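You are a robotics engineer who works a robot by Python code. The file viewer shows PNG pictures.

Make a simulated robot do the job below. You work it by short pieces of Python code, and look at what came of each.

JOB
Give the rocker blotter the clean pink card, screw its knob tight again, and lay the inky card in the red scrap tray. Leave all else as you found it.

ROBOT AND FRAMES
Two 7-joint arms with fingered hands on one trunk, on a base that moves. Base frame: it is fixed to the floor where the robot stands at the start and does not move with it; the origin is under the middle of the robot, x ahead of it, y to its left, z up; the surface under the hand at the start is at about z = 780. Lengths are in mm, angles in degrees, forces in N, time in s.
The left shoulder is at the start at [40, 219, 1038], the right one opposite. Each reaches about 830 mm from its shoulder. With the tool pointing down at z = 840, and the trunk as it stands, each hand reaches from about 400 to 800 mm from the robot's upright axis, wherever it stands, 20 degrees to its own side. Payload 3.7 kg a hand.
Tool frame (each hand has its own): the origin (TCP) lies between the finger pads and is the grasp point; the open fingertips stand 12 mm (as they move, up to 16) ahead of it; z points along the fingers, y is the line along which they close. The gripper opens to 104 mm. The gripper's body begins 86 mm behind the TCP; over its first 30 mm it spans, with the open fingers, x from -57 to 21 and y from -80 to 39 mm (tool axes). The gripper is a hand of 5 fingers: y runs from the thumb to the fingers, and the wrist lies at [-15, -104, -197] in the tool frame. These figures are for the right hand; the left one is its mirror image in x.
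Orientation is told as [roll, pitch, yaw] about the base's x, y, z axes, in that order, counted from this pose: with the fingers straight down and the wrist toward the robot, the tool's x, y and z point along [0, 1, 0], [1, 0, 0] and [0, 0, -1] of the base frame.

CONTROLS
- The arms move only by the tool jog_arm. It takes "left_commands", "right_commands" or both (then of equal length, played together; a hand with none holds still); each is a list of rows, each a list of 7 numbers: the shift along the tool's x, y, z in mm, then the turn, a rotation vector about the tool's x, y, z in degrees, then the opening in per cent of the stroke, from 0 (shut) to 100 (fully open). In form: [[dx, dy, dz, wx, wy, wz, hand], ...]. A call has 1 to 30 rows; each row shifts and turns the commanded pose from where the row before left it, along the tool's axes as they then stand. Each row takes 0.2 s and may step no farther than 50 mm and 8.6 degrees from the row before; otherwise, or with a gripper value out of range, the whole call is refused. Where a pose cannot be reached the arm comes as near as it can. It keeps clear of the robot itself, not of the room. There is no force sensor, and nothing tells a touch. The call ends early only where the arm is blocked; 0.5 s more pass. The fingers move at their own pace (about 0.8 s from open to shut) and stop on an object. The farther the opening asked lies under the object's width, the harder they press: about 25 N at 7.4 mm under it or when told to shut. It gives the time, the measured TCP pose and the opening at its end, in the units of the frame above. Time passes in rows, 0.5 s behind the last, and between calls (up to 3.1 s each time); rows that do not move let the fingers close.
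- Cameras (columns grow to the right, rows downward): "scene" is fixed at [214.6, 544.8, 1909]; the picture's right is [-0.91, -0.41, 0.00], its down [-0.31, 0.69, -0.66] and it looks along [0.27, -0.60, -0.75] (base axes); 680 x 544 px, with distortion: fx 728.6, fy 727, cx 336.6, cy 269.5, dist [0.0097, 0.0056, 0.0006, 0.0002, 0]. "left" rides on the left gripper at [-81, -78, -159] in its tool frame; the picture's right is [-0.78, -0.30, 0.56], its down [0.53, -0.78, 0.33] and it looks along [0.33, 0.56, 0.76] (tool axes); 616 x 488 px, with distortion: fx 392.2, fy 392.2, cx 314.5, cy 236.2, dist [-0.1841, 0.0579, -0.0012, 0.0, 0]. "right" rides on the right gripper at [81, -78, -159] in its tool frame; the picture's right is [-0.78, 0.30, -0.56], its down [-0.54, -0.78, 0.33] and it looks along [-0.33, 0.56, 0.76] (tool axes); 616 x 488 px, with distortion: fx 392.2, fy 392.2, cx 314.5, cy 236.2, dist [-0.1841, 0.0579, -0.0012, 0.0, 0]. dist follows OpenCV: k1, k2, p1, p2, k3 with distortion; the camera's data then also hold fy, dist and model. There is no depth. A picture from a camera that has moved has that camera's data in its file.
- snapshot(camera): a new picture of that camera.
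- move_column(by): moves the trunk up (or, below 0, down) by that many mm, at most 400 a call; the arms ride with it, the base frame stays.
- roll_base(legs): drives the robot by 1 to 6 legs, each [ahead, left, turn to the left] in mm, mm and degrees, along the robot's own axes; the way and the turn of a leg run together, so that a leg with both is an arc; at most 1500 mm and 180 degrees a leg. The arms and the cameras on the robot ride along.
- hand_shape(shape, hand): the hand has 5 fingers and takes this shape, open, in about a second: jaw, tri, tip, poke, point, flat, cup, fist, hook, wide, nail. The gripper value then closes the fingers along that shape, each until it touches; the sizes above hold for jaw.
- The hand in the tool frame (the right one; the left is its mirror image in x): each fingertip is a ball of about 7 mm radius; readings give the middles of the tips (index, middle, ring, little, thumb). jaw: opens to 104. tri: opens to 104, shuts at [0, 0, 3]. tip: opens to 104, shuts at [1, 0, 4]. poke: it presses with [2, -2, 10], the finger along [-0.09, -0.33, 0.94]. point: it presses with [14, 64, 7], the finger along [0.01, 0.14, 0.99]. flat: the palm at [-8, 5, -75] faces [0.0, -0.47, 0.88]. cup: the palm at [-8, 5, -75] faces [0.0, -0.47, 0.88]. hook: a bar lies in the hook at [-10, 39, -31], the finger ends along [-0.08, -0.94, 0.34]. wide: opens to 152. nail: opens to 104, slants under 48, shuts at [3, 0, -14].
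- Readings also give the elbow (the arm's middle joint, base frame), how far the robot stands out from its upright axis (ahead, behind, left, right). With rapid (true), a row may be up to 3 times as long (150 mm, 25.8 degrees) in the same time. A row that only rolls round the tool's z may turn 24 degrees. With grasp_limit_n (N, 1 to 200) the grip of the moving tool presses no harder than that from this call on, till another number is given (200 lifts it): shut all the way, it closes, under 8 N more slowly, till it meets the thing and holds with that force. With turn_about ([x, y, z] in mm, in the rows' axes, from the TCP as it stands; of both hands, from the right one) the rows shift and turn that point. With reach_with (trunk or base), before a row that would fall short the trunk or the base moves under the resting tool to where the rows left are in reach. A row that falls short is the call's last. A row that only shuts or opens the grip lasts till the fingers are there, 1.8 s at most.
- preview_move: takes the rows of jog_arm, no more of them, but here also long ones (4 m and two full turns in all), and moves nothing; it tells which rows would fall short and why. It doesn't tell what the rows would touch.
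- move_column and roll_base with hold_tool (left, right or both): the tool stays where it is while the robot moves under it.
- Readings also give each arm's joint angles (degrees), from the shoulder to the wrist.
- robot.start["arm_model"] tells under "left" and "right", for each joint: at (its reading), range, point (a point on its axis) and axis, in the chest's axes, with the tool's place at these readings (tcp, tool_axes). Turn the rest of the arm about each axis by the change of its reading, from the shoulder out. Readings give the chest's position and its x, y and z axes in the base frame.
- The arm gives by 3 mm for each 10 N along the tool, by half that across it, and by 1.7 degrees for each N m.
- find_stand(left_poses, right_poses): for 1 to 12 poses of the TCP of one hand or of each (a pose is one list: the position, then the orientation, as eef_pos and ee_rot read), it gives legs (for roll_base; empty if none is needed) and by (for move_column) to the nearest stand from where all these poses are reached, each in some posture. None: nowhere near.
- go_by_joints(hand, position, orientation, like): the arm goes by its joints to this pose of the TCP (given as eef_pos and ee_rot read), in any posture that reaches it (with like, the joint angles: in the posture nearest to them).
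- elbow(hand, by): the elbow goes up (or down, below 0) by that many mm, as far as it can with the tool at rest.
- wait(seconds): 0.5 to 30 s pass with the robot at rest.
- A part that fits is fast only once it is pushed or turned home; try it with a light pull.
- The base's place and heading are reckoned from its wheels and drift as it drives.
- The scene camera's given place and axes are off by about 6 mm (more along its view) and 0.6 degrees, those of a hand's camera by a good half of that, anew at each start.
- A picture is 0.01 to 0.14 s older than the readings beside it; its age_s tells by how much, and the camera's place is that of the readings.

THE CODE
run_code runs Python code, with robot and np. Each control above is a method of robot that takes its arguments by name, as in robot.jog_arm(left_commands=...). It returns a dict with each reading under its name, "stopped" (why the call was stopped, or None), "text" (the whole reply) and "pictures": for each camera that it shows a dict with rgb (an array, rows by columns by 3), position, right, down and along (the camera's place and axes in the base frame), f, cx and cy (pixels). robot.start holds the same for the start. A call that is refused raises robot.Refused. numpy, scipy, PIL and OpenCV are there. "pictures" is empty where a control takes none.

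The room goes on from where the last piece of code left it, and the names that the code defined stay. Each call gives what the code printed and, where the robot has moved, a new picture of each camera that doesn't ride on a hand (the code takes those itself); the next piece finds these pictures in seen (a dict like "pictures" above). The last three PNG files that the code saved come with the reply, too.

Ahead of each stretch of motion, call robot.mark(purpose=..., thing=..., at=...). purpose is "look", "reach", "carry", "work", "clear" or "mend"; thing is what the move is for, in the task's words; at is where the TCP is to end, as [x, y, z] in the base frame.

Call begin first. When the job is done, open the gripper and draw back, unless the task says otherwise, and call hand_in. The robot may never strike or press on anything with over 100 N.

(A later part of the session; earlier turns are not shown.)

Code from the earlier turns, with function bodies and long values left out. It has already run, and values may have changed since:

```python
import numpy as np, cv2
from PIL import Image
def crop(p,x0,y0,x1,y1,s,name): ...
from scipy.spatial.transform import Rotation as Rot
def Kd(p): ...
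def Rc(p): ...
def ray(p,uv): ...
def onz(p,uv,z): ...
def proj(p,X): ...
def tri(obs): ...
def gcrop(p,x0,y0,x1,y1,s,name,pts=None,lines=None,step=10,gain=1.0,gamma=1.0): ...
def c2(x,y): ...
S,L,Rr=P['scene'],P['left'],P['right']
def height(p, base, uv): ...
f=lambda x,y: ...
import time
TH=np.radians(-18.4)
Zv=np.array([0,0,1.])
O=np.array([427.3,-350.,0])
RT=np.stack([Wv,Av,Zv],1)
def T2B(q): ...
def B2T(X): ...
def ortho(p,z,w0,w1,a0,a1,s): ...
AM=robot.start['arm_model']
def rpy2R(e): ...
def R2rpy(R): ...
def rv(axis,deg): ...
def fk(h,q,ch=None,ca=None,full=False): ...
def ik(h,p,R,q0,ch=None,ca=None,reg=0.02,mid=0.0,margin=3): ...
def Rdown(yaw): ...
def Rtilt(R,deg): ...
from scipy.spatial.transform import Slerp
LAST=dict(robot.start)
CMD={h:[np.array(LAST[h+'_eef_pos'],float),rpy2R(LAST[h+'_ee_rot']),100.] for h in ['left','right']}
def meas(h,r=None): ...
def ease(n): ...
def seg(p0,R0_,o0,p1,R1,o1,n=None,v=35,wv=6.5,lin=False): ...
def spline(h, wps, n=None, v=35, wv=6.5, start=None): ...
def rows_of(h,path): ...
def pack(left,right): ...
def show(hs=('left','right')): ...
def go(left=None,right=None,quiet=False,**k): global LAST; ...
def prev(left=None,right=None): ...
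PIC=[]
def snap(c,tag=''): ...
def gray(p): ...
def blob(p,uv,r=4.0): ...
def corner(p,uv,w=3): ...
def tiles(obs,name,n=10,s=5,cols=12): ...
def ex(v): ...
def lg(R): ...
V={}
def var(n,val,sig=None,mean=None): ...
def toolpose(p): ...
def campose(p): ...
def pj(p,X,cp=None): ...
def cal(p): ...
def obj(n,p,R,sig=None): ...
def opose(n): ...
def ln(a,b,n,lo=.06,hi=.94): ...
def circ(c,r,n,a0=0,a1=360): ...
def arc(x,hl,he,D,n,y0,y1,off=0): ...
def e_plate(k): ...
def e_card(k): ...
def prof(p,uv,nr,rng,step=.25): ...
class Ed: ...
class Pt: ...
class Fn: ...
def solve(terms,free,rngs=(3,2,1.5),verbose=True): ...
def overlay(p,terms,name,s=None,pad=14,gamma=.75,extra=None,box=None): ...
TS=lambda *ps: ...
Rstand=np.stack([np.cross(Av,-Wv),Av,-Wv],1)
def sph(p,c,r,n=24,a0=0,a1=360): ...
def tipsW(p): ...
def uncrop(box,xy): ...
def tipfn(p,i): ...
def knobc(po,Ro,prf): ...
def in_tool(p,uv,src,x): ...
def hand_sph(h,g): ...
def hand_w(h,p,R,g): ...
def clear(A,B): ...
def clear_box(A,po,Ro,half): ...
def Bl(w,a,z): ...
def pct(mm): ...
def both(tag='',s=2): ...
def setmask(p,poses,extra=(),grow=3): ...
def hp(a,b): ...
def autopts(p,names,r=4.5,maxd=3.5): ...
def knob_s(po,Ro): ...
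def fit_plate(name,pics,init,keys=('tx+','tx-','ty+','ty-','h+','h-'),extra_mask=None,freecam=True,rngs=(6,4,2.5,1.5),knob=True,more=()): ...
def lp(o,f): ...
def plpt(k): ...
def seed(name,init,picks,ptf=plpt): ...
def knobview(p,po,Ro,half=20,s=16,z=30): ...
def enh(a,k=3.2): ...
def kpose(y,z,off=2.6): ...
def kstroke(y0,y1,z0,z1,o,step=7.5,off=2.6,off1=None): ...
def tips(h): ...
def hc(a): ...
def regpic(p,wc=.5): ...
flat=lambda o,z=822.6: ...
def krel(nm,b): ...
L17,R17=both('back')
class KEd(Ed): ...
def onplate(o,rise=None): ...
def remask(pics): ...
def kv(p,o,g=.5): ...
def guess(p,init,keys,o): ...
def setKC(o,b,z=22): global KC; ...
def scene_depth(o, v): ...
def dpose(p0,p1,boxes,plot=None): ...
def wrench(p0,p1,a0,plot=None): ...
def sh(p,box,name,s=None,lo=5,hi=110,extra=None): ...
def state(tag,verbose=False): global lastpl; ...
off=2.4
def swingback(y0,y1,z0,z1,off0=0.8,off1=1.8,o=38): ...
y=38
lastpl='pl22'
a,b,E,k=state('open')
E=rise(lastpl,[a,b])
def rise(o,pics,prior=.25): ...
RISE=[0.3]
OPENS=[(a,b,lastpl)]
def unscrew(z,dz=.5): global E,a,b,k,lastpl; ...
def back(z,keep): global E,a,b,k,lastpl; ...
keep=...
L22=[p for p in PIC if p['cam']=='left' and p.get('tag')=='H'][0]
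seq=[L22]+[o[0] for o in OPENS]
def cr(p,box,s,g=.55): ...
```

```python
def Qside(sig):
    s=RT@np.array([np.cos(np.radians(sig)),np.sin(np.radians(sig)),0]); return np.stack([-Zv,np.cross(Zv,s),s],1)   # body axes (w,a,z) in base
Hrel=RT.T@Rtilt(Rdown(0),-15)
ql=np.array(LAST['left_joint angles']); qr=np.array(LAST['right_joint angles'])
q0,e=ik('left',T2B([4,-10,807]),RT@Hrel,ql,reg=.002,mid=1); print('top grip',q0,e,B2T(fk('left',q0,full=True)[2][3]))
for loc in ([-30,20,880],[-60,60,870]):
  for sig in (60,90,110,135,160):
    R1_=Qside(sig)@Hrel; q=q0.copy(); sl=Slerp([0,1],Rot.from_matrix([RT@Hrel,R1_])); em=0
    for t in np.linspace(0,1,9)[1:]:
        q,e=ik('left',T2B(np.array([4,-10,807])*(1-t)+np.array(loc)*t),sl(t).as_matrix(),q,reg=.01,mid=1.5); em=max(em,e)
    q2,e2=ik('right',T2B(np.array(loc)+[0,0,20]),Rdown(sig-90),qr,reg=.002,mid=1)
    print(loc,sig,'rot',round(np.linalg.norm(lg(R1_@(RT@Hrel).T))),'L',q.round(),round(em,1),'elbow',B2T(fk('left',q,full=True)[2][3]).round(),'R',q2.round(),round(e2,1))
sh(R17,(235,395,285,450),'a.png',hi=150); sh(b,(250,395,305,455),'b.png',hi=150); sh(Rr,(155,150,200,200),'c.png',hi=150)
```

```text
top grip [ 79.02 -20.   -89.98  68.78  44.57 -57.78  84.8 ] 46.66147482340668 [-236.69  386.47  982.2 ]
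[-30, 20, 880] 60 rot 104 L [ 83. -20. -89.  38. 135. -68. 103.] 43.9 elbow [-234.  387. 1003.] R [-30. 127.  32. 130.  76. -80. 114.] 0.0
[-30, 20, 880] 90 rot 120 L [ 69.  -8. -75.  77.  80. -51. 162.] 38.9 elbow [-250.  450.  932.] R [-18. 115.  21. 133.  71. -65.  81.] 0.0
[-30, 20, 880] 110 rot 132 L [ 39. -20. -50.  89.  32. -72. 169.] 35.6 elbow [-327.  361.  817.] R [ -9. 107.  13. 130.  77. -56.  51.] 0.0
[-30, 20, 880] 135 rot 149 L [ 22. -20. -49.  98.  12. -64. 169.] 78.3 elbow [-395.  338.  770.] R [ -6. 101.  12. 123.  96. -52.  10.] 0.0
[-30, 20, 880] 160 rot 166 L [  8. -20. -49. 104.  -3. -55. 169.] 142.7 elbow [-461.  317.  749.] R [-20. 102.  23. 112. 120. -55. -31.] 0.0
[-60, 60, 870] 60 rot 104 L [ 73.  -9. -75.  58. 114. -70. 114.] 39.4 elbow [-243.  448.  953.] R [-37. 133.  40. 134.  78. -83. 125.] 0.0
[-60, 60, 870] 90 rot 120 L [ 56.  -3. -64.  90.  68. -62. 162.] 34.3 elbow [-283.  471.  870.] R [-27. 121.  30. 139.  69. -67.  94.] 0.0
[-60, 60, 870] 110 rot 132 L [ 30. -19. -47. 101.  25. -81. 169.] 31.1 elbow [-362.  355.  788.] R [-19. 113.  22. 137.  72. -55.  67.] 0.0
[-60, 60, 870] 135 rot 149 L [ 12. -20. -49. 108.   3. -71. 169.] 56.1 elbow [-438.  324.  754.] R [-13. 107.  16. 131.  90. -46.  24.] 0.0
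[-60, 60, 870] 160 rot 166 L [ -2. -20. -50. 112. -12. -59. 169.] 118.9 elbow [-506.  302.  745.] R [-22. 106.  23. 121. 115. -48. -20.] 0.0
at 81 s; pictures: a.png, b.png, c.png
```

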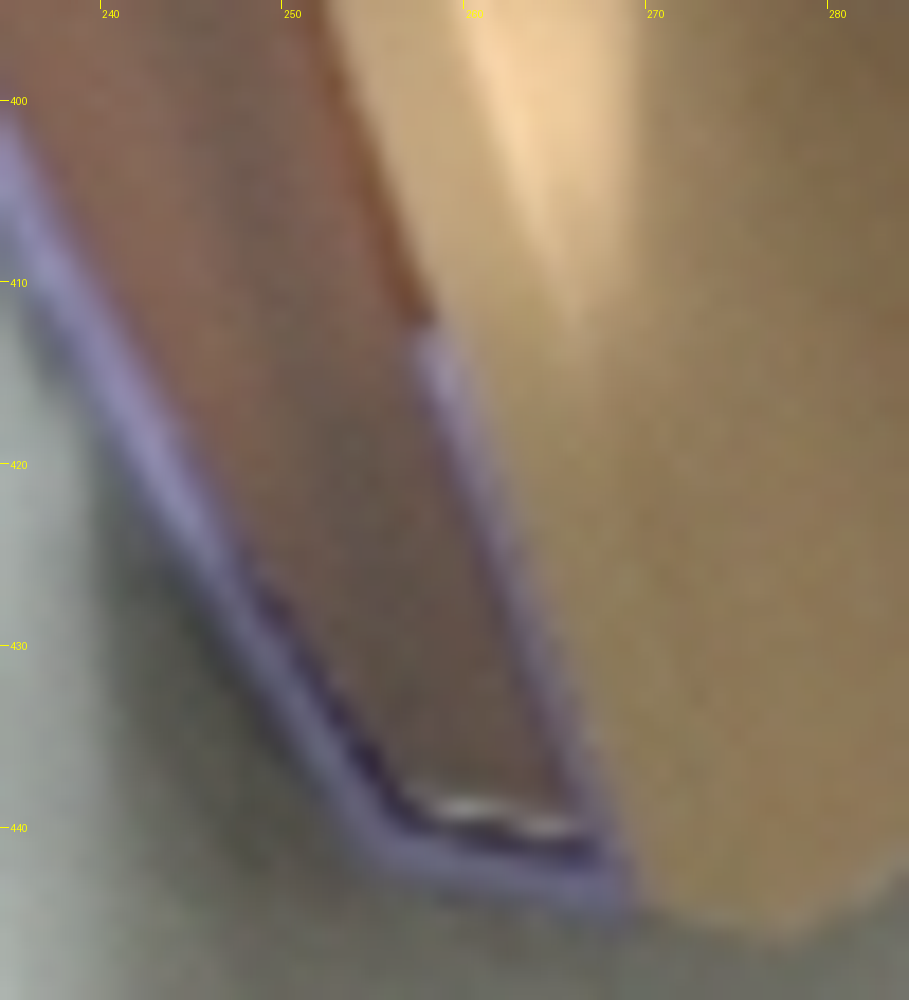

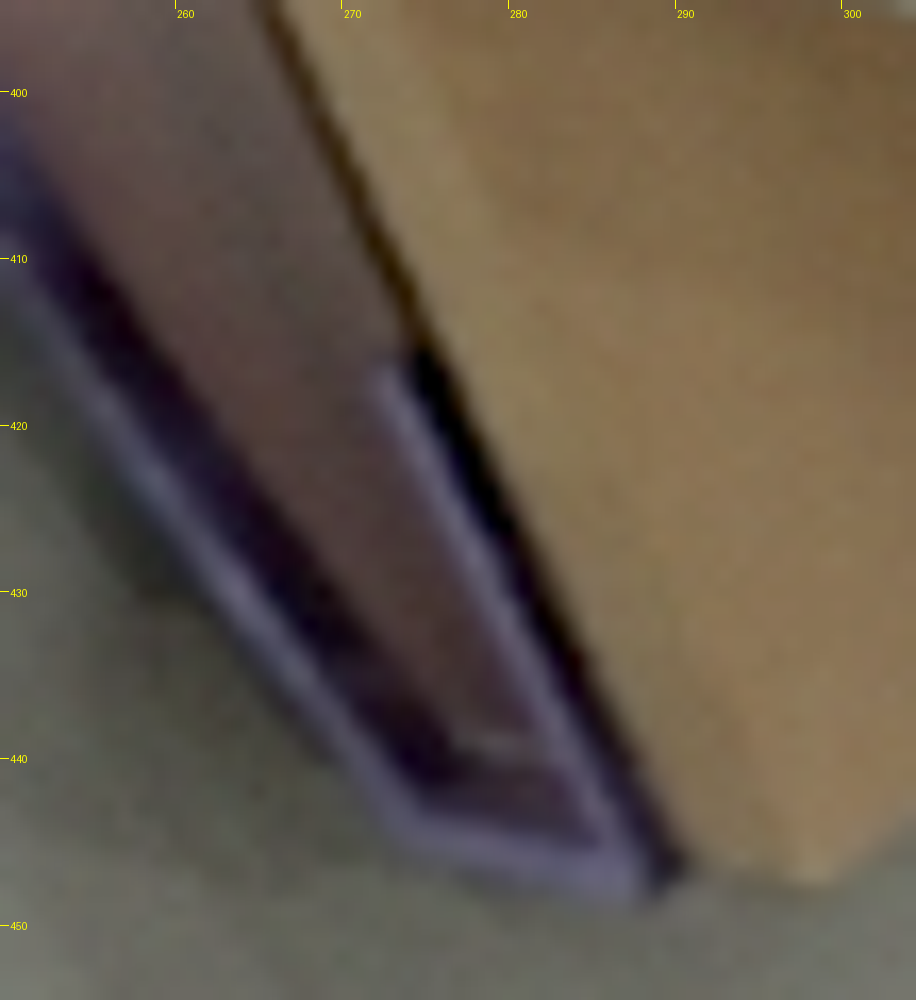

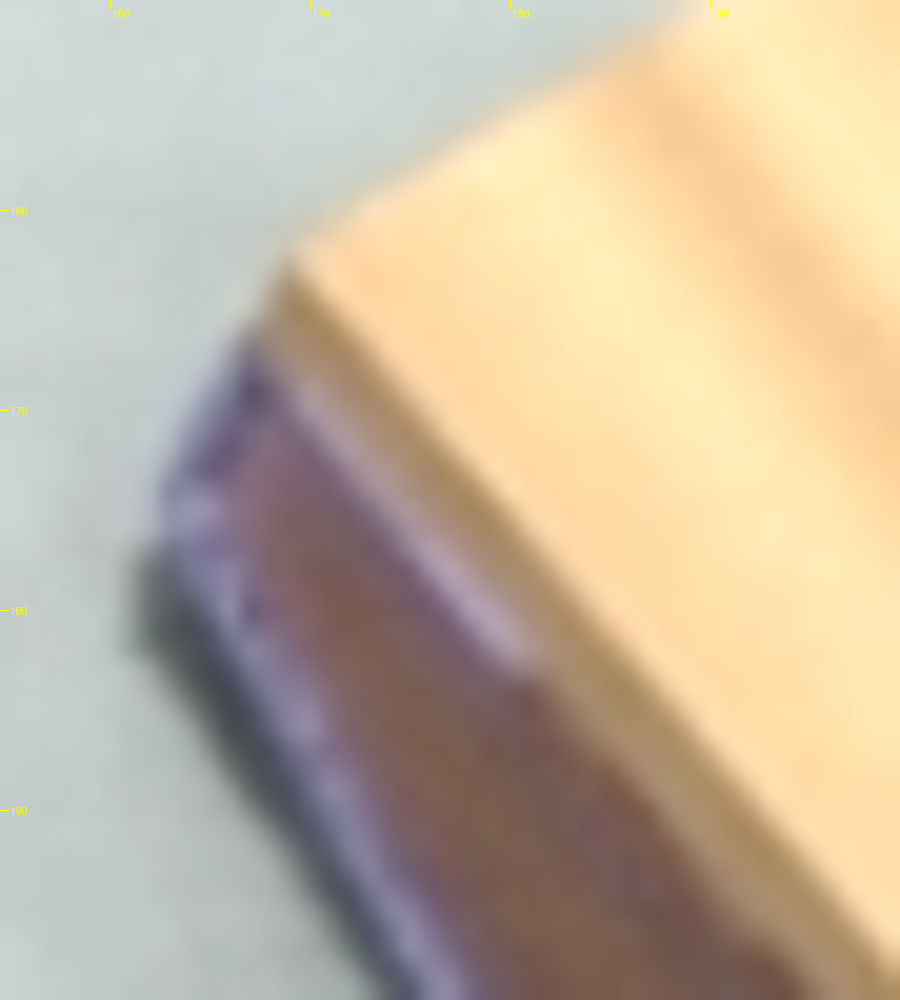

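```python
def margins(h,q):
    rg=np.array(AM[h]['range']); return np.minimum(q-rg[:,0],rg[:,1]-q).min()
def chest(wb,ab,hb,dz=0): return T2B([wb,ab,1037+dz]),rv(Zv,np.degrees(TH)+hb)
def chain(h,poses,q,ch,ca):
    em=0; mm=999; out=[]
    for p,R in poses:
        q,e=ik(h,p,R,q,ch,ca,reg=.003,mid=.15,margin=1); P_,R_=fk(h,q,ch,ca); e=np.linalg.norm(P_-p)+3*np.linalg.norm(lg(R_@R.T))
        em=max(em,e); mm=min(mm,margins(h,q)); out.append(q)
    return em,mm,out
def interp(a,b,n): 
    sl=Slerp([0,1],Rot.from_matrix([a[1],b[1]])); return [(a[0]*(1-t)+b[0]*t,sl(t).as_matrix()) for t in np.linspace(0,1,n+1)[1:]]
low=(T2B([4,38,811]),Rtilt(Rdown(0),-42)); top=(T2B([4,-10,807]),RT@Hrel)
t0=time.time()
for wb,ab,hb,dz in [(-516,197,18.4,0),(-516,120,10,0),(-516,100,18.4,0),(-516,60,10,0),(-510,60,0,0),(-516,20,10,0),(-510,0,0,0),(-516,130,0,0),(-510,60,5,80)]:
    ch,ca=chest(wb,ab,hb,dz); s=''
    e,m,qs=chain('left',[low,top],ql,ch,ca); s+='Ltop %.0f/%.0f '%(e,m)
    for sig in (70,85):
        e,m,q2=chain('left',interp(top,(T2B([-30,20,880]),Qside(sig)@Hrel),3),qs[-1],ch,ca); s+='L%d %.0f/%.0f '%(sig,e,margins('left',q2[-1]))
        e,m,q2=chain('right',[(T2B([-30,20,z]),Rdown(sig-90)) for z in (900,970)],qr,ch,ca); s+='R%d %.0f/%.0f '%(sig,e,m)
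    e,m,q2=chain('right',[(T2B([4,0,848]),Rdown(yy)) for yy in (38,90,140,185)],qr,ch,ca); s+='knob %.0f/%.0f '%(e,m)
    e,m,q2=chain('right',[(T2B([205,16,z]),Rtilt(Rdown(90),-20)) for z in (900,822)],qr,ch,ca); s+='pink %.0f/%.0f '%(e,m)
    print((wb,ab,hb,dz),s)
print(time.time()-t0, RT.T@Rtilt(Rdown(90),-20)[:,2])
```

```text
(-516, 197, 18.4, 0) Ltop 54/1 L70 36/10 R70 0/12 L85 25/15 R85 0/11 knob 0/4 pink 26/1 
(-516, 120, 10, 0) Ltop 0/14 L70 0/28 R70 0/1 L85 0/19 R85 0/3 knob 64/1 pink 70/1 
(-516, 100, 18.4, 0) Ltop 0/8 L70 0/21 R70 0/1 L85 0/24 R85 0/7 knob 17/1 pink 30/1 
(-516, 60, 10, 0) Ltop 0/25 L70 0/37 R70 14/1 L85 0/23 R85 0/1 knob 99/1 pink 96/1 
(-510, 60, 0, 0) Ltop 0/37 L70 0/37 R70 72/1 L85 0/16 R85 49/1 knob 167/1 pink 175/1 
(-516, 20, 10, 0) Ltop 0/32 L70 0/40 R70 49/1 L85 0/26 R85 25/1 knob 125/1 pink 118/1 
(-510, 0, 0, 0) Ltop 0/34 L70 0/44 R70 125/1 L85 0/23 R85 103/1 knob 208/1 pink 211/1 
(-516, 130, 0, 0) Ltop 0/25 L70 0/33 R70 14/1 L85 0/14 R85 0/1 knob 130/1 pink 145/1 
(-510, 60, 5, 80) Ltop 0/31 L70 0/41 R70 63/1 L85 0/30 R85 41/1 knob 155/1 pink 169/1 
39.619547843933105 [ 0.34 -0.   -0.94]
at 81 s; pictures: none, as the robot has not moved
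```

```python
def fkJ(h,q,ch,ca):
    p,R,pts,axs=fk(h,q,ch,ca,True); return p,R,np.vstack([np.cross(axs,p-pts).T,axs.T*200])*np.pi/180
def ik(h,p,R,q0,ch=None,ca=None,reg=0,mid=1,margin=1,iters=40):
    rg=np.array(AM[h]['range']); lo,hi=rg[:,0]+margin,rg[:,1]-margin; q=np.clip(np.array(q0,float),lo,hi); c=rg.mean(1); hw=(rg[:,1]-rg[:,0])/2
    for it in range(iters):
        P_,R_,J=fkJ(h,q,ch,ca); e=np.r_[p-P_,Rot.from_matrix(R@R_.T).as_rotvec()*200]
        u=(q-c)/hw; Wt=1/(1+8*np.abs(u)**12); Jw=J*Wt; Ji=Wt[:,None]*J.T@np.linalg.inv(Jw@J.T+.02*np.eye(6))
        dq=Ji@e+(np.eye(7)-Ji@J)@(-u**5*12*(it<iters-6)); m=np.abs(dq).max()
        q=np.clip(q+dq*min(1,12/(m+1e-9)),lo,hi)
    P_,R_=fk(h,q,ch,ca); return q,np.linalg.norm(P_-p)
qn=np.array([90,40,-80,90,50,-60,20.])
t0=time.time()
for wb,ab,hb,dz in [(-516,197,18.4,0),(-516,120,10,0),(-516,100,18.4,0),(-516,60,10,0),(-510,60,0,0),(-510,0,0,0),(-516,130,0,0),(-500,100,5,0),(-500,100,5,100)]:
    ch,ca=chest(wb,ab,hb,dz); s=''
    e,m,qs=chain('left',[low,top],ql,ch,ca); s+='Ltop %.0f/%.0f '%(e,m)
    for sig in (70,85):
        e,m,q2=chain('left',interp(top,(T2B([-30,20,880]),Qside(sig)@Hrel),3),qs[-1],ch,ca); s+='L%d %.0f/%.0f '%(sig,e,margins('left',q2[-1]))
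        e,m,q2=chain('right',[(T2B([-30,20,z]),Rdown(sig-90)) for z in (900,970)],qn,ch,ca); s+='R%d %.0f/%.0f '%(sig,e,m)
    s+='knob '
    q=qn
    for yy in (38,90,140,170,200):
        e,m,q2=chain('right',[(T2B([4,0,848]),Rdown(yy))],q,ch,ca); q=q2[0]; s+='%.0f/%.0f '%(e,m)
    e,m,q2=chain('right',[(T2B([205,16,z]),Rtilt(Rdown(90),-20)) for z in (900,822)],qn,ch,ca); s+='pink %.0f/%.0f '%(e,m)
    print((wb,ab,hb,dz),s,q2[-1].round())
print(time.time()-t0)
```

```text
(-516, 197, 18.4, 0) Ltop 161/1 L70 120/9 R70 0/12 L85 84/15 R85 0/11 knob 0/26 0/40 0/16 0/9 0/5 pink 0/37  [ 71.  48. -52.  50.  98. -73. -85.]
(-516, 120, 10, 0) Ltop 0/14 L70 0/32 R70 0/23 L85 0/20 R85 0/21 knob 0/31 0/39 0/17 0/9 0/4 pink 0/34  [ 77.  25. -54.  37.  91. -71. -84.]
(-516, 100, 18.4, 0) Ltop 0/7 L70 0/23 R70 0/18 L85 0/25 R85 0/15 knob 0/24 0/43 0/19 0/11 0/7 pink 0/43  [ 72.  40. -56.  54.  93. -68. -74.]
(-516, 60, 10, 0) Ltop 0/25 L70 0/40 R70 0/24 L85 0/23 R85 0/26 knob 0/32 0/42 0/19 0/9 0/3 pink 0/31  [ 78.  18. -55.  35.  88. -68. -80.]
(-510, 60, 0, 0) Ltop 0/37 L70 0/39 R70 0/27 L85 0/23 R85 0/30 knob 0/40 0/39 0/15 0/2 27/1 pink 45/1  [  88.   -7.  -54.    3.   92.  -66. -100.]
(-510, 0, 0, 0) Ltop 0/34 L70 0/45 R70 0/27 L85 0/24 R85 0/30 knob 0/45 0/41 0/15 26/1 76/1 pink 25/1  [ 86. -11. -60.   3.  94. -62. -93.]
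(-516, 130, 0, 0) Ltop 0/25 L70 0/34 R70 0/27 L85 0/20 R85 0/29 knob 0/40 0/36 0/13 0/3 7/1 pink 17/10  [ 84.   5. -55.  12.  92. -70. -98.]
(-500, 100, 5, 0) Ltop 0/25 L70 0/37 R70 0/25 L85 0/23 R85 0/23 knob 0/32 0/40 0/18 0/8 0/4 pink 0/31  [ 78.  16. -55.  35.  89. -70. -83.]
(-500, 100, 5, 100) Ltop 0/24 L70 0/39 R70 0/24 L85 0/27 R85 0/22 knob 0/35 0/48 0/22 0/13 0/8 pink 0/19  [ 72.  11. -51.  21.  88. -63. -96.]
8.733957767486572
at 81 s; pictures: none, as the robot has not moved
```

```python
BT=T2B([-487,105,0]); BH=-6.4; print(BT)
Mv=rv(Zv,BH)
def premove(p,R): return Mv.T@(p-BT),Mv.T@R
ch,ca=chest(-487,105,12)
pLw,RLw=premove(T2B([4,14,897]),RT@Hrel); pRw,RRw=premove(T2B([-40,-170,985]),Rdown(25))
print(B2T(pLw),B2T(pRw))
pl,Rl,ol=CMD['left']; pr,Rr_,orr=CMD['right']
pathL=[(pl,Rl,60),(pl,Rl,66)]+spline('left',[(pl-Rl[:,2]*45,Rl,70),(pLw,RLw,72)],start=(pl,Rl,66))
pathR=spline('right',[(pr+[0,0,50],Rr_,45),(pRw,RRw,60)],n=len(pathL)-1)
print(len(pathL),[clear(hand_w('left',a[0],a[1],a[2]*1.04),hand_w('right',b_[0],b_[1],b_[2]*1.04))[0] for a,b_ in zip(pathL,pathR+pathR[-1:])])
r=prev(pathL,pathR)
qa,e=ik('right',pRw,RRw,qr); print(qa,e)
pW,RW=T2B([-10,-150,1000]),Rdown(0)
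qb,e=ik('right',pW,RW,qn,ch,ca); print(qb,e)
for t in np.linspace(0,1,7):
    p_,R_,pts,_=fk('right',qa*(1-t)+qb*t,ch,ca,True); print(B2T(p_).round(),B2T(pts[3]).round(),(RT.T@R_[:,2]))
```

```text
[ -1.66 -96.65   0.  ]
[-17.85 161.53 897.  ] [-41.06 -26.23 985.  ]
9 [np.float64(28.7), np.float64(35.7), np.float64(48.1), np.float64(66.0), np.float64(84.9), np.float64(89.6), np.float64(96.3), np.float64(103.3), np.float64(101.6)]
every row is in reach
left fingertips at the last pose, as now bent (base frame): [[492.0, -203.0, 894.0], [495.0, -188.0, 891.0], [493.0, -170.0, 890.0], [500.0, -154.0, 899.0], [432.0, -185.0, 894.0]]
right fingertips at the last pose, as now bent (base frame): [[405.0, -350.0, 980.0], [409.0, -368.0, 980.0], [413.0, -383.0, 984.0], [419.0, -397.0, 996.0], [353.0, -369.0, 981.0]]
[ 23.95 105.19  -3.05 121.14 102.4  -65.12  18.14] 8.442348133002297e-12
[111.01  78.45 -79.33 120.99  79.87 -92.59  52.01] 1.1368683772161603e-13
[ -40. -168.  986.] [-354. -402. 1122.] [ 0. -0. -1.]
[ -41. -181.  978.] [-356. -409. 1093.] [-0.02  0.05 -1.  ]
[ -39. -183.  971.] [-347. -411. 1068.] [-0.04  0.1  -0.99]
[ -34. -175.  968.] [-329. -408. 1051.] [-0.06  0.12 -0.99]
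[ -26. -164.  971.] [-306. -402. 1046.] [-0.06  0.11 -0.99]
[ -18. -155.  982.] [-283. -393. 1053.] [-0.04  0.07 -1.  ]
[ -10. -150. 1000.] [-265. -384. 1072.] [-0. -0. -1.]
at 81 s; pictures: scene
```

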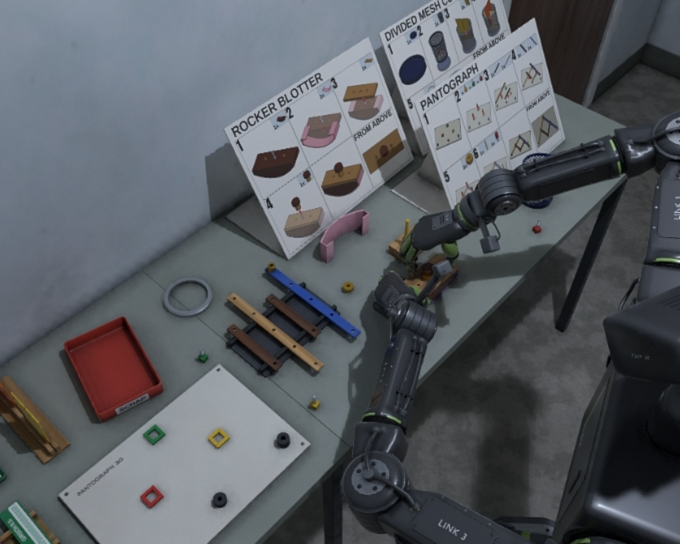

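```python
robot.mark(purpose='clear',thing='loosened knob and blotter: let go to take the body from above',at=[float(x) for x in pLw])
r=go(pathL,pathR,grasp_limit_n=200)
robot.mark(purpose='reach',thing='rocker blotter body, from above',at=[float(x) for x in T2B([4,14,897])])
r=robot.roll_base(legs=[[float(BT[0]),float(BT[1]),BH]]); LAST=r; print(r['text'])
for h in CMD:
    print(h,B2T(meas(h)[0]),B2T(BT+Mv@CMD[h][0]),lg(meas(h)[1]@(Mv@CMD[h][1]).T))
```

```text
left T [-17.64 162.33 896.2 ] err [ 0.21  0.8  -0.8 ] rot err [-0.   0.  -0.2] open 73.8 q [95.2, -1.5, -87.3, 88.8, 60.3, -73.2, 87.8]
right T [-40.46 -26.   983.2 ] err [ 0.6   0.23 -1.8 ] rot err [0.03 0.14 0.5 ] open 61.7 q [21.7, 115.3, -7.5, 121.6, 109.3, -54.6, 14.6]
time_s: 85.5
left_eef_pos: [428.3, -335.9, 897.4]
left_ee_rot: [-15.0, 0.1, -18.6]
left_opening: 73.8
left_shape: jaw
left_fingertips: [[-5.7, 44.4, 4.2], [11.6, 44.2, 4.0], [26.6, 45.1, 0.1], [42.3, 44.5, -12.9], [-1.1, -45.1, 2.4]]
left_joint angles: [95.3, -1.5, -87.2, 88.8, 60.4, -73.2, 87.8]
left_elbow: [368.0, 54.7, 1067.7]
right_eef_pos: [330.1, -497.2, 983.2]
right_ee_rot: [0.0, -0.1, 6.9]
right_opening: 61.8
right_shape: jaw
right_fingertips: [[6.0, 38.0, 3.9], [-10.5, 37.8, 3.5], [-27.7, 38.6, 0.3], [-42.6, 40.8, -12.2], [0.9, -38.8, 2.2]]
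right_joint angles: [21.7, 115.3, -7.5, 121.6, 109.3, -54.6, 14.6]
right_elbow: [-54.6, -597.6, 1171.5]
trunk travel left (down, up): [-276.0, 195.0]
robot x, y, heading: [-4.6, -93.6, -6.4]
stands out: [537.0, 409.0, 272.0, 586.0]
chest position: [-7.9, -96.6, 1038.5]
chest axes: [[0.9936, -0.1125, -0.0008], [0.1125, 0.9936, 0.0023], [0.0005, -0.0024, 1.0]]
left [ -3.5   13.69 897.4 ] [  4.  14. 897.] [ 0.03  0.09 -0.2 ]
right [ -45.77 -170.36  983.2 ] [ -40. -170.  985.] [ 0.01 -0.1   0.3 ]
at 85 s; pictures: scene
```

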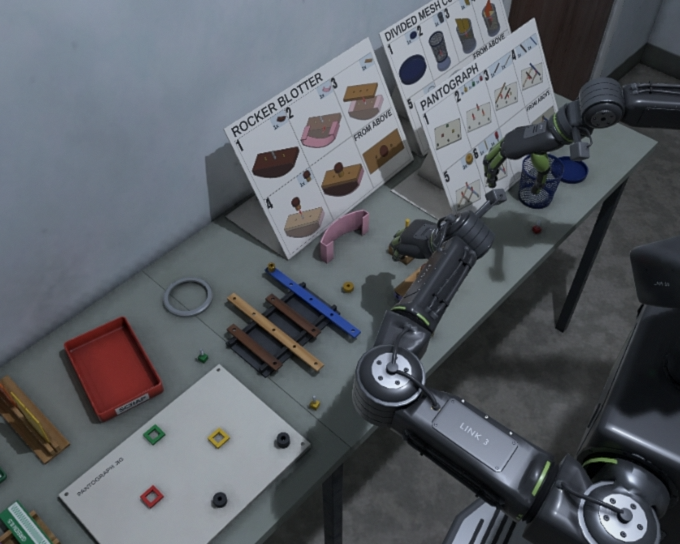

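```python
dB=RT@np.array([-6.6,-.4,0])
for h in CMD: CMD[h][0]=BT+Mv@CMD[h][0]+dB; CMD[h][1]=Mv@CMD[h][1]
CH=np.array(LAST['chest position'])*[0,0,0]+BT+dB+[0,0,1037]; CA=Mv
La,Ra=snap('left','after base'),snap('right','after base'); regpic(La); regpic(Ra)
robot.mark(purpose='reach',thing='inky card (right hand gets ready beside it)',at=[float(x) for x in pW])
r=robot.go_by_joints(hand='right',position=[float(x) for x in pW],orientation=[float(x) for x in R2rpy(RW)],like=[float(x) for x in qb]); LAST=r; print(r['stopped'])
CMD['right']=[pW.copy(),RW.copy(),CMD['right'][2]]
r=robot.hand_shape(shape='wide',hand='right'); LAST=r; CMD['right'][2]=100; print(r['text']); show()
Lc,Rc_=both('hover')
```

```text
None
time_s: 89.6
left_eef_pos: [428.4, -336.3, 897.3]
left_ee_rot: [-15.0, 0.2, -18.8]
left_opening: 73.8
left_shape: jaw
left_fingertips: [[-5.7, 44.4, 4.2], [11.6, 44.2, 4.0], [26.6, 45.1, 0.1], [42.3, 44.5, -12.9], [-1.1, -45.1, 2.4]]
left_joint angles: [95.1, -1.5, -87.4, 88.9, 60.1, -73.1, 88.0]
left_elbow: [367.3, 52.4, 1069.2]
right_eef_pos: [371.4, -489.0, 999.2]
right_ee_rot: [0.0, 0.0, -18.5]
right_opening: 149.1
right_shape: wide
right_fingertips: [[5.9, 82.7, -13.3], [-10.6, 79.3, -11.1], [-28.9, 80.6, -14.8], [-44.7, 72.9, -33.1], [0.5, -83.0, -13.0]]
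right_joint angles: [73.8, 71.1, -36.4, 120.5, 72.6, -104.4, 49.3]
right_elbow: [86.7, -624.4, 1025.4]
trunk travel left (down, up): [-279.0, 193.0]
robot x, y, heading: [-4.6, -93.5, -6.4]
stands out: [537.0, 408.0, 272.0, 593.0]
chest position: [-5.8, -96.2, 1041.5]
chest axes: [[0.9937, -0.1124, -0.0014], [0.1124, 0.9937, 0.0023], [0.0011, -0.0025, 1.0]]
left T [ -3.28  13.35 897.3 ] err [-0.68 -0.25  0.3 ] rot err [ 0.   0.2 -0.4] open 73.8 q [95.1, -1.5, -87.4, 88.9, 60.1, -73.1, 88.0]
right T [  -9.17 -149.54  999.2 ] err [ 0.83  0.46 -0.8 ] rot err [ 0.   0.  -0.1] open 149.1 q [73.8, 71.1, -36.4, 120.5, 72.6, -104.4, 49.3]
at 90 s; pictures: scene, l.png, r.png
```

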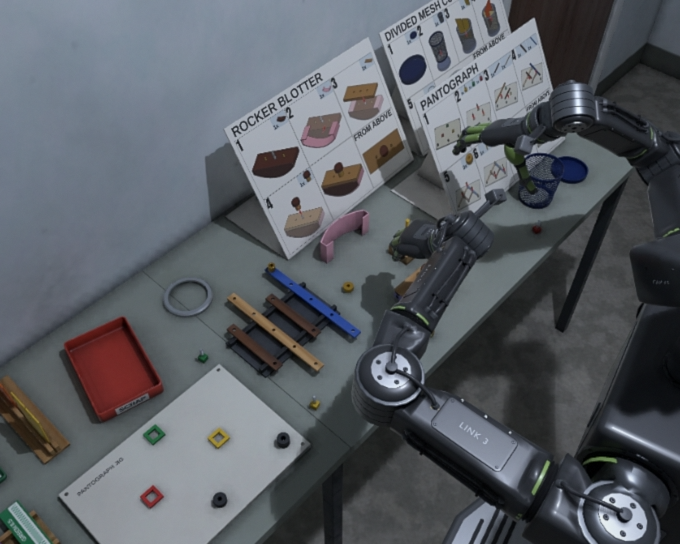

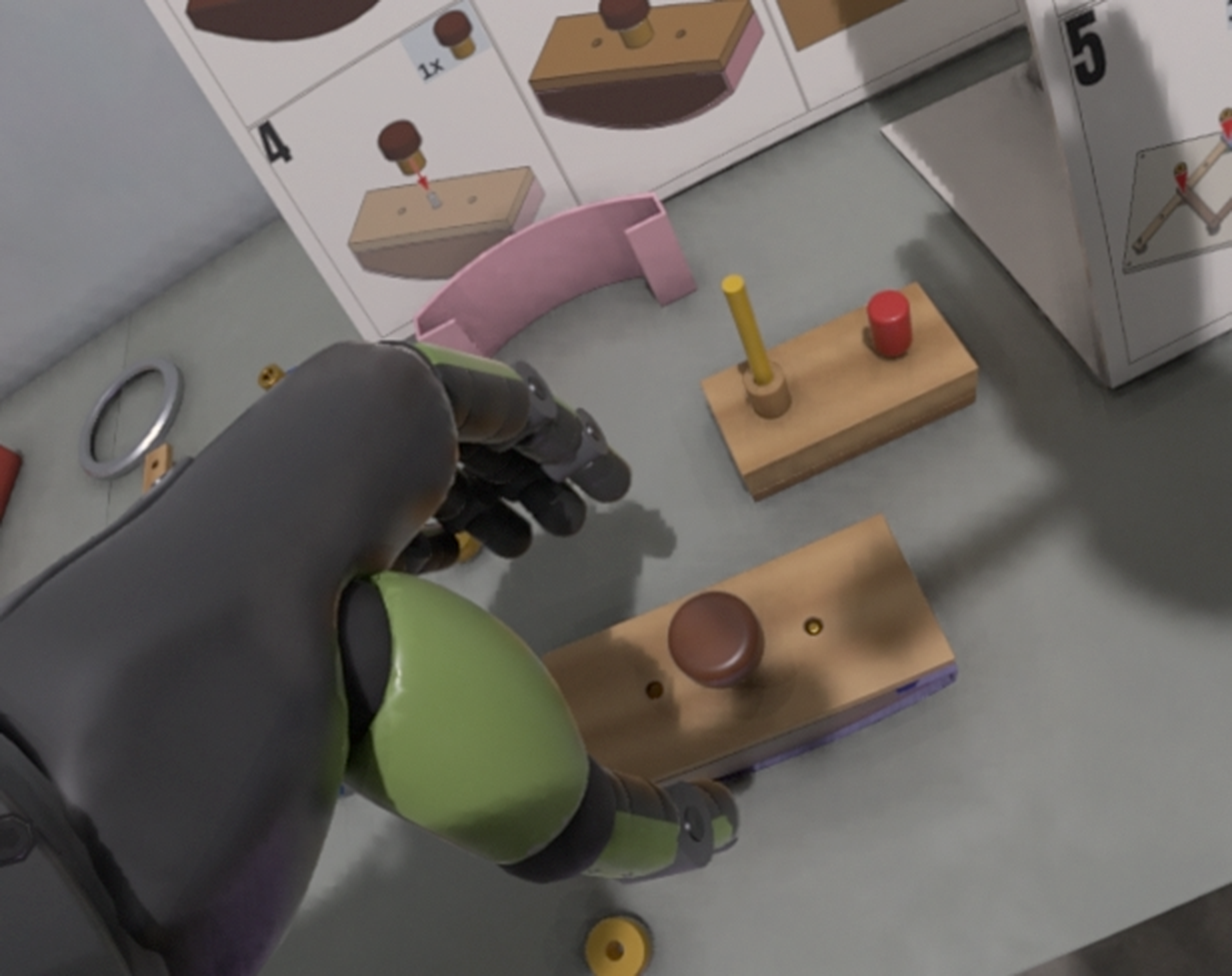

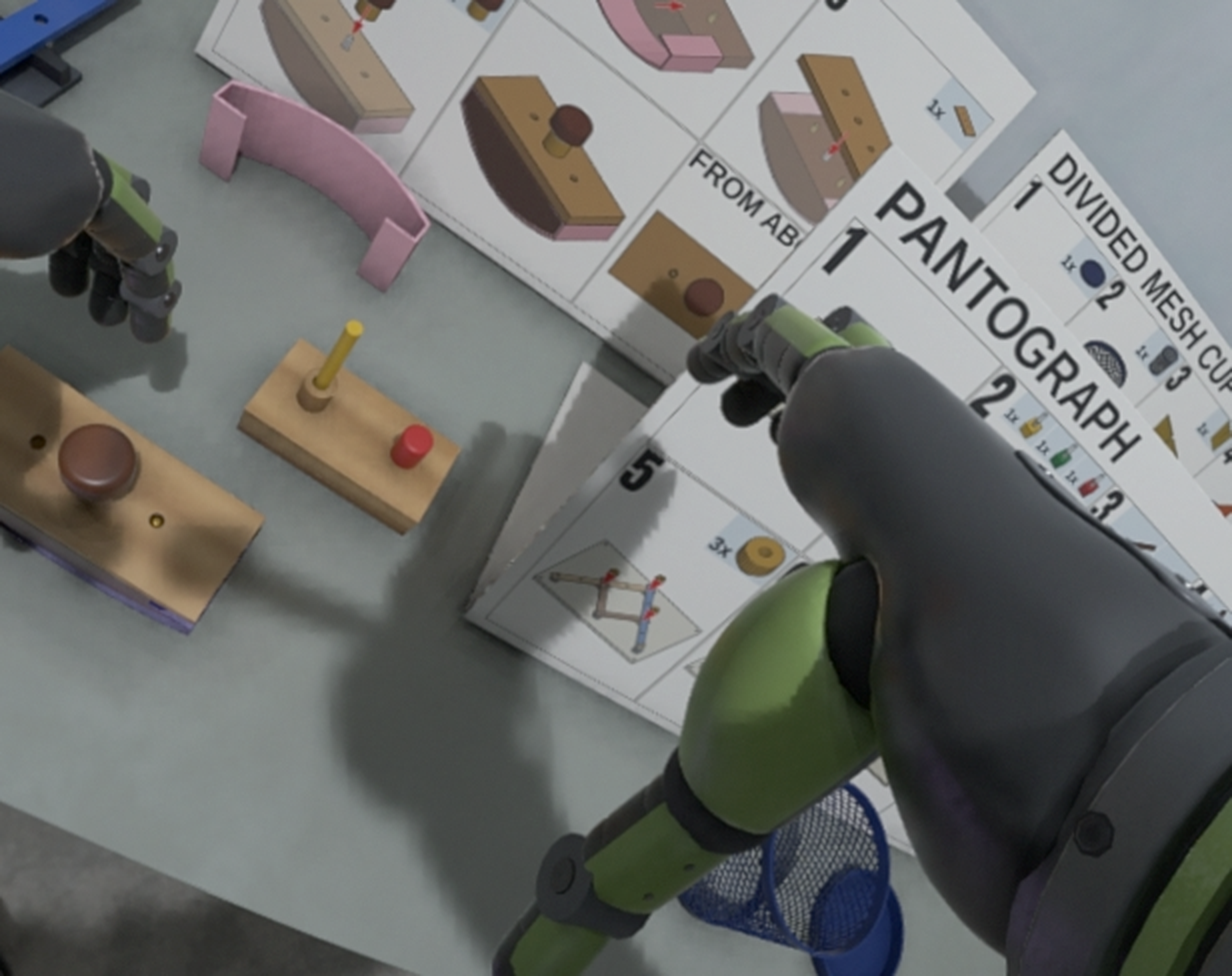

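```python
obj('world',np.zeros(3),np.eye(3),[20,20,.01,.01,.01,2])
def wp(n): return lambda: opose('world')[0]+opose('world')[1]@V['x_'+n]
def pinkw():
    p,R=opose('pink0'); g,G=opose('world'); return g+G@p,G@R
for p in (La,Ra,Lc,Rc_): setmask(p,hp(Lc,Rc_) if p in (Lc,Rc_) or p is La else hp(La,Ra),(),2) if False else None
setmask(Lc,hp(Lc,Rc_),(),2); setmask(Rc_,hp(Lc,Rc_),(),2); setmask(Ra,hp(La,Ra),(),2)
WP=[Pt(Lc,'wA',blob(Lc,c2(615,950),6),.4,wp('wA')),Pt(Lc,'t5',blob(Lc,c2(156,464),3.5),.4,wp('t5')),Pt(Lc,'sheet',c2(378,338),1.5,wp('sheet')),
    Pt(Rc_,'b4',blob(Rc_,c2(41,19),4),.4,wp('b4')),Pt(Rc_,'sheet',corner(Rc_,c2(195,48)),.7,wp('sheet'))]
sd=solve(WP,['o_world'],(1,1)); print(V['o_world'],[np.round(t.res({})*t.sig,1) for t in WP])
g,G=opose('world'); print('blotter spot shifts by',(g+G@O-O)@RT)
obj('pink1',*pinkw(),[3,3,3,.3,.3,.3])
EC3=[Ed(Lc,'pink1','card',k) for k in ['tip:-','cor:-','tab:--']]+[Ed(Lc,'pink1','card','arci:-',.3,.7)]+[Ed(Rc_,'pink1','card',k) for k in ['tip:+','tip:-','cor:-','cor:+','tab:-+','tab:--']]+[Ed(Rc_,'pink1','card','arci:-',.22,.8)]
solve(EC3,['o_pink1'],(3,2,1.5)); print(B2T(opose('pink1')[0]),V['o_pink1'])
i40=seed('pl40',opose('pl22'),[(Lc,'fr',c2(883,514)),(Lc,'nr',c2(956,660)),(Lc,'h-',c2(814,626)),(Lc,'h+',c2(654,690)),(Rc_,'fl',c2(7,346)),(Rc_,'fr',c2(264,521)),(Rc_,'h-',c2(156,521)),(Rc_,'h+',c2(38,442))])
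E40=fit_plate('pl40',[Lc,Rc_],i40,rngs=(2,1.5,1.2)) if False else None
obj('pl40',*i40,[10]*3+[5]*3)
for p in (Lc,Rc_): setmask(p,hp(Lc,Rc_),knob_s(*i40),2)
E40=[Ed(p,'pl40','plate',k) for p in (Lc,Rc_) for k in ('tx+','tx-','ty-','h+','h-')]
sd=solve(E40+EC3+WP,['o_pl40','o_pink1','o_world']+TS(Lc,Rc_),(2,1.5,1.2))
print(B2T(opose('pl40')[0]),lg(RT.T@opose('pl40')[1]),B2T(opose('pink1')[0]),lg(RT.T@opose('pink1')[1]@Rstand.T@RT),V['o_world'])
for h,p in (('left',Lc),('right',Rc_)): print(h,(toolpose(p)[0]-CMD[h][0])@RT)
overlay(Lc,E40,'a.png'); overlay(Rc_,EC3,'b.png')
for n,obs in {'panto TL':[(Rc_,c2(889,148)),(S,c2(831,200))],'panto BL':[(Rc_,c2(466,617)),(Lc,c2(1114,390))],'pencil':[(Rc_,c2(354,327)),(Lc,c2(735,284))],'red':[(Rc_,c2(417,436)),(Lc,c2(889,304))],'rocker TR':[(Rc_,c2(1036,93)),(S,c2(738,75))]}.items():
    X,e=tri([(cal(p),uv) for p,uv in obs]); print(n,B2T(X),e)
```

```text
n 10 median px 0.126 rms 2.665
[ 1.64  2.37 -0.    0.    0.   -0.29] [array([ 0.1, -0. ]), array([-0.1, -0.9]), array([-1. ,  8.5]), array([-0.1, -0.1]), array([-0.1,  2. ])]
blotter spot shifts by [-0.21  0.12 -0.01]
n 131 median px 0.206 rms 0.333
[199.2   15.55 804.43] [-1.28  0.27 -1.29  0.   -0.12  0.11]
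n 16 median px 0.374 rms 0.476
n 309 median px 0.134 rms 0.561
[  5.17   1.92 823.1 ] [ 0.2  -0.11 -2.39] [199.45  15.88 804.48] [-0.19 -0.52 -1.13] [ 1.66  1.28 -0.    0.    0.   -0.15]
left [ 0.44 -0.05 -0.3 ]
right [-0.68 -0.04  0.5 ]
panto TL [ 199.78 -176.39 1044.3 ] [2.6, 2.6]
panto BL [  51.93 -176.35  779.24] [0.7, 0.7]
pencil [ 99.93 -50.97 878.41] [0.7, 0.7]
red [  95.26 -101.07  838.34] [0.8, 0.8]
rocker TR [ 411.34 -284.1  1046.98] [1.1, 1.1]
at 90 s; pictures: a.png, b.png
```

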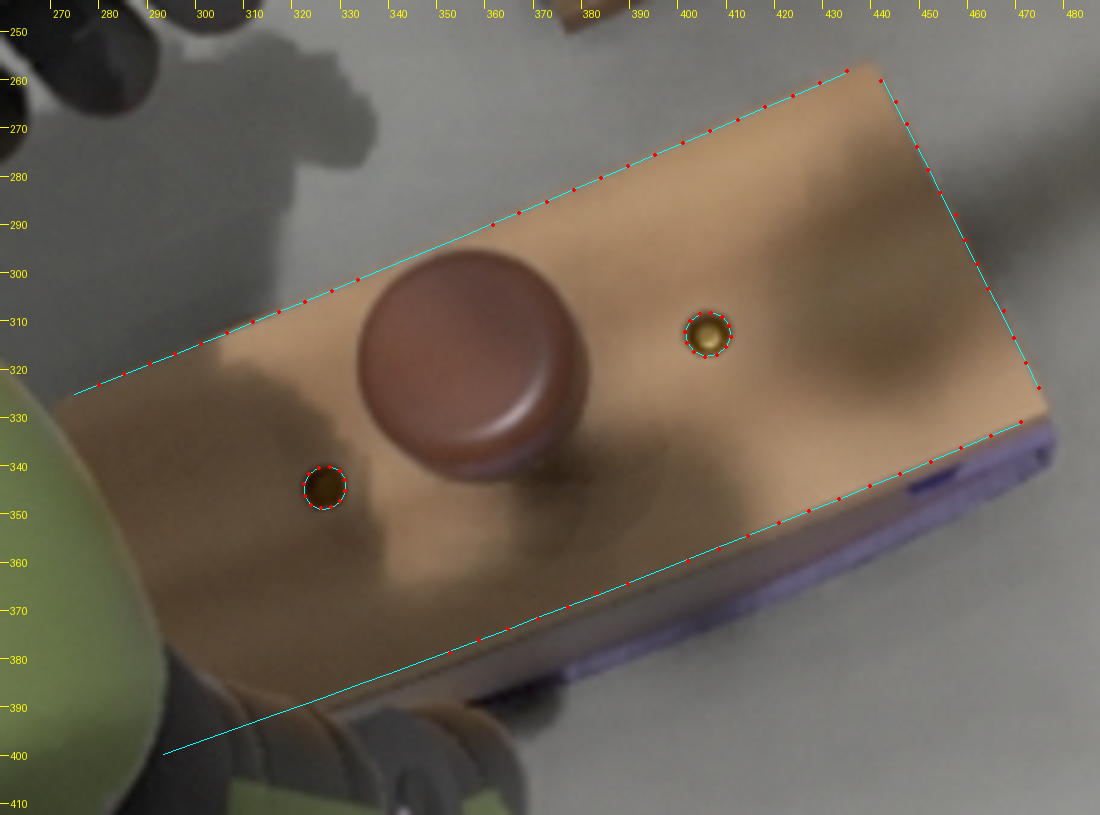

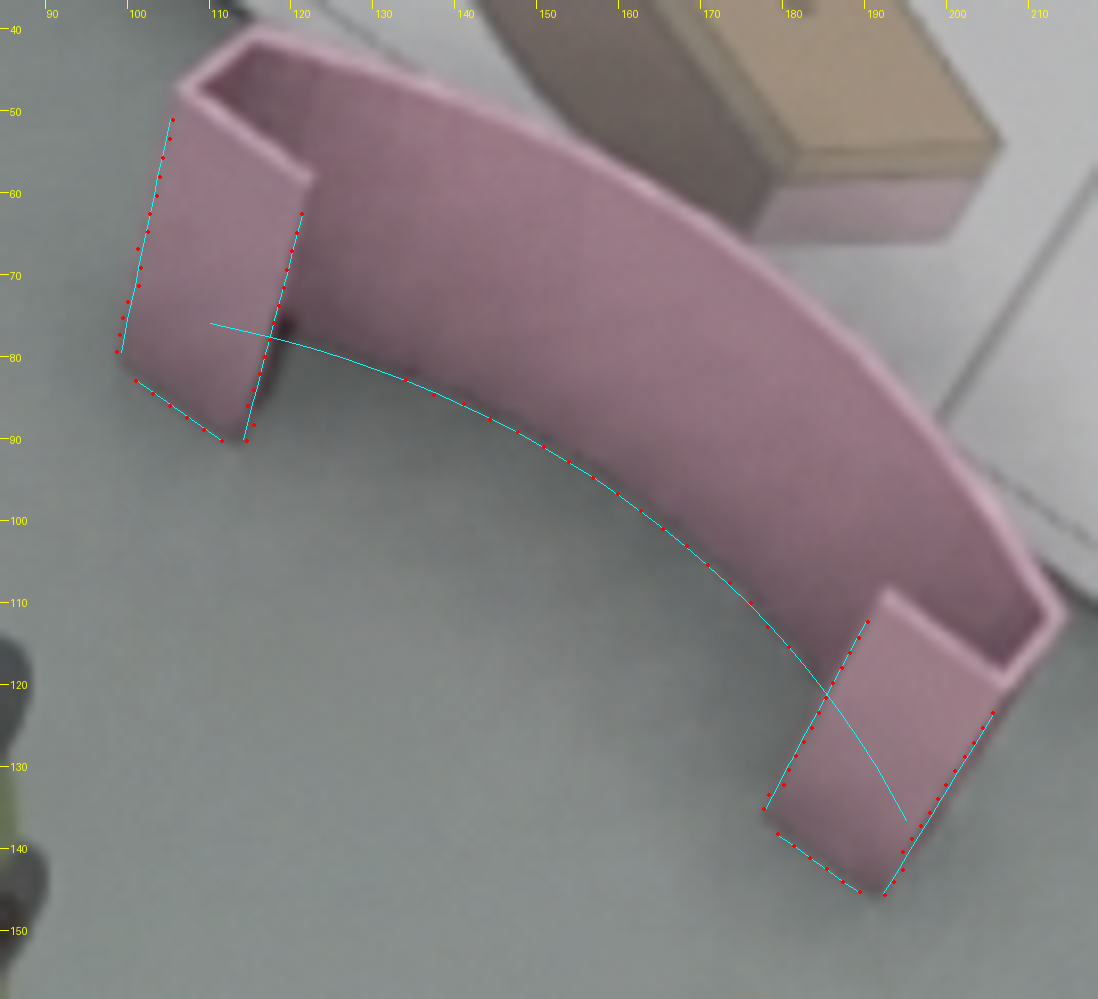

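```python
p40,R40=opose('pl40'); by=lg(RT.T@R40)[2]; Rb=rv(Zv,by)@RT
bl=(toolpose(Lc)[0]-CMD['left'][0])*.5
pH=np.array([p40[0],p40[1],806.5])-Rb[:,1]*10-Rb[:,0]*1.5-bl; RH=Rb@Hrel
robot.mark(purpose='reach',thing='rocker blotter body',at=[float(x) for x in pH])
pathL=spline('left',[(pH-RH[:,2]*45,RH,70),(pH,RH,64)],n=6)
print([clear_box(hand_w('left',a_[0],a_[1],a_[2]*1.04),p40-[0,0,10],R40,[26.8,64,10])[0] for a_ in pathL],[clear_box(hand_w('left',a_[0],a_[1],a_[2]*1.04),p40+[0,0,17],R40,[13,13,16])[0] for a_ in pathL])
print(clear(hand_w('left',pH,RH,53),hand_w('right',*CMD['right'])))
r=go(pathL+[(pH,RH,34)]*4,None,grasp_limit_n=200); print(tips('left').tolist())
Ld,Rd=both('top grip')
```

```text
[np.float64(49.4), np.float64(34.8), np.float64(19.3), np.float64(8.0), np.float64(6.2), np.float64(4.7)] [np.float64(27.5), np.float64(21.0), np.float64(21.6), np.float64(21.3), np.float64(14.7), np.float64(8.2)]
(np.float64(78.5), 'cam', 'thumb')
left T [  3.66  -7.53 805.5 ] err [ 0.63  0.46 -1.15] rot err [-0.3   0.01 -0.31] open 44.2 q [85.4, -4.9, -93.5, 84.1, 50.5, -65.8, 88.6]
[[-5.9, 32.0, 3.9], [11.2, 32.8, 3.9], [27.5, 31.0, 0.1], [41.6, 39.3, -12.2], [-0.9, -31.4, 3.5]]
at 93 s; pictures: scene, l.png, r.png
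```

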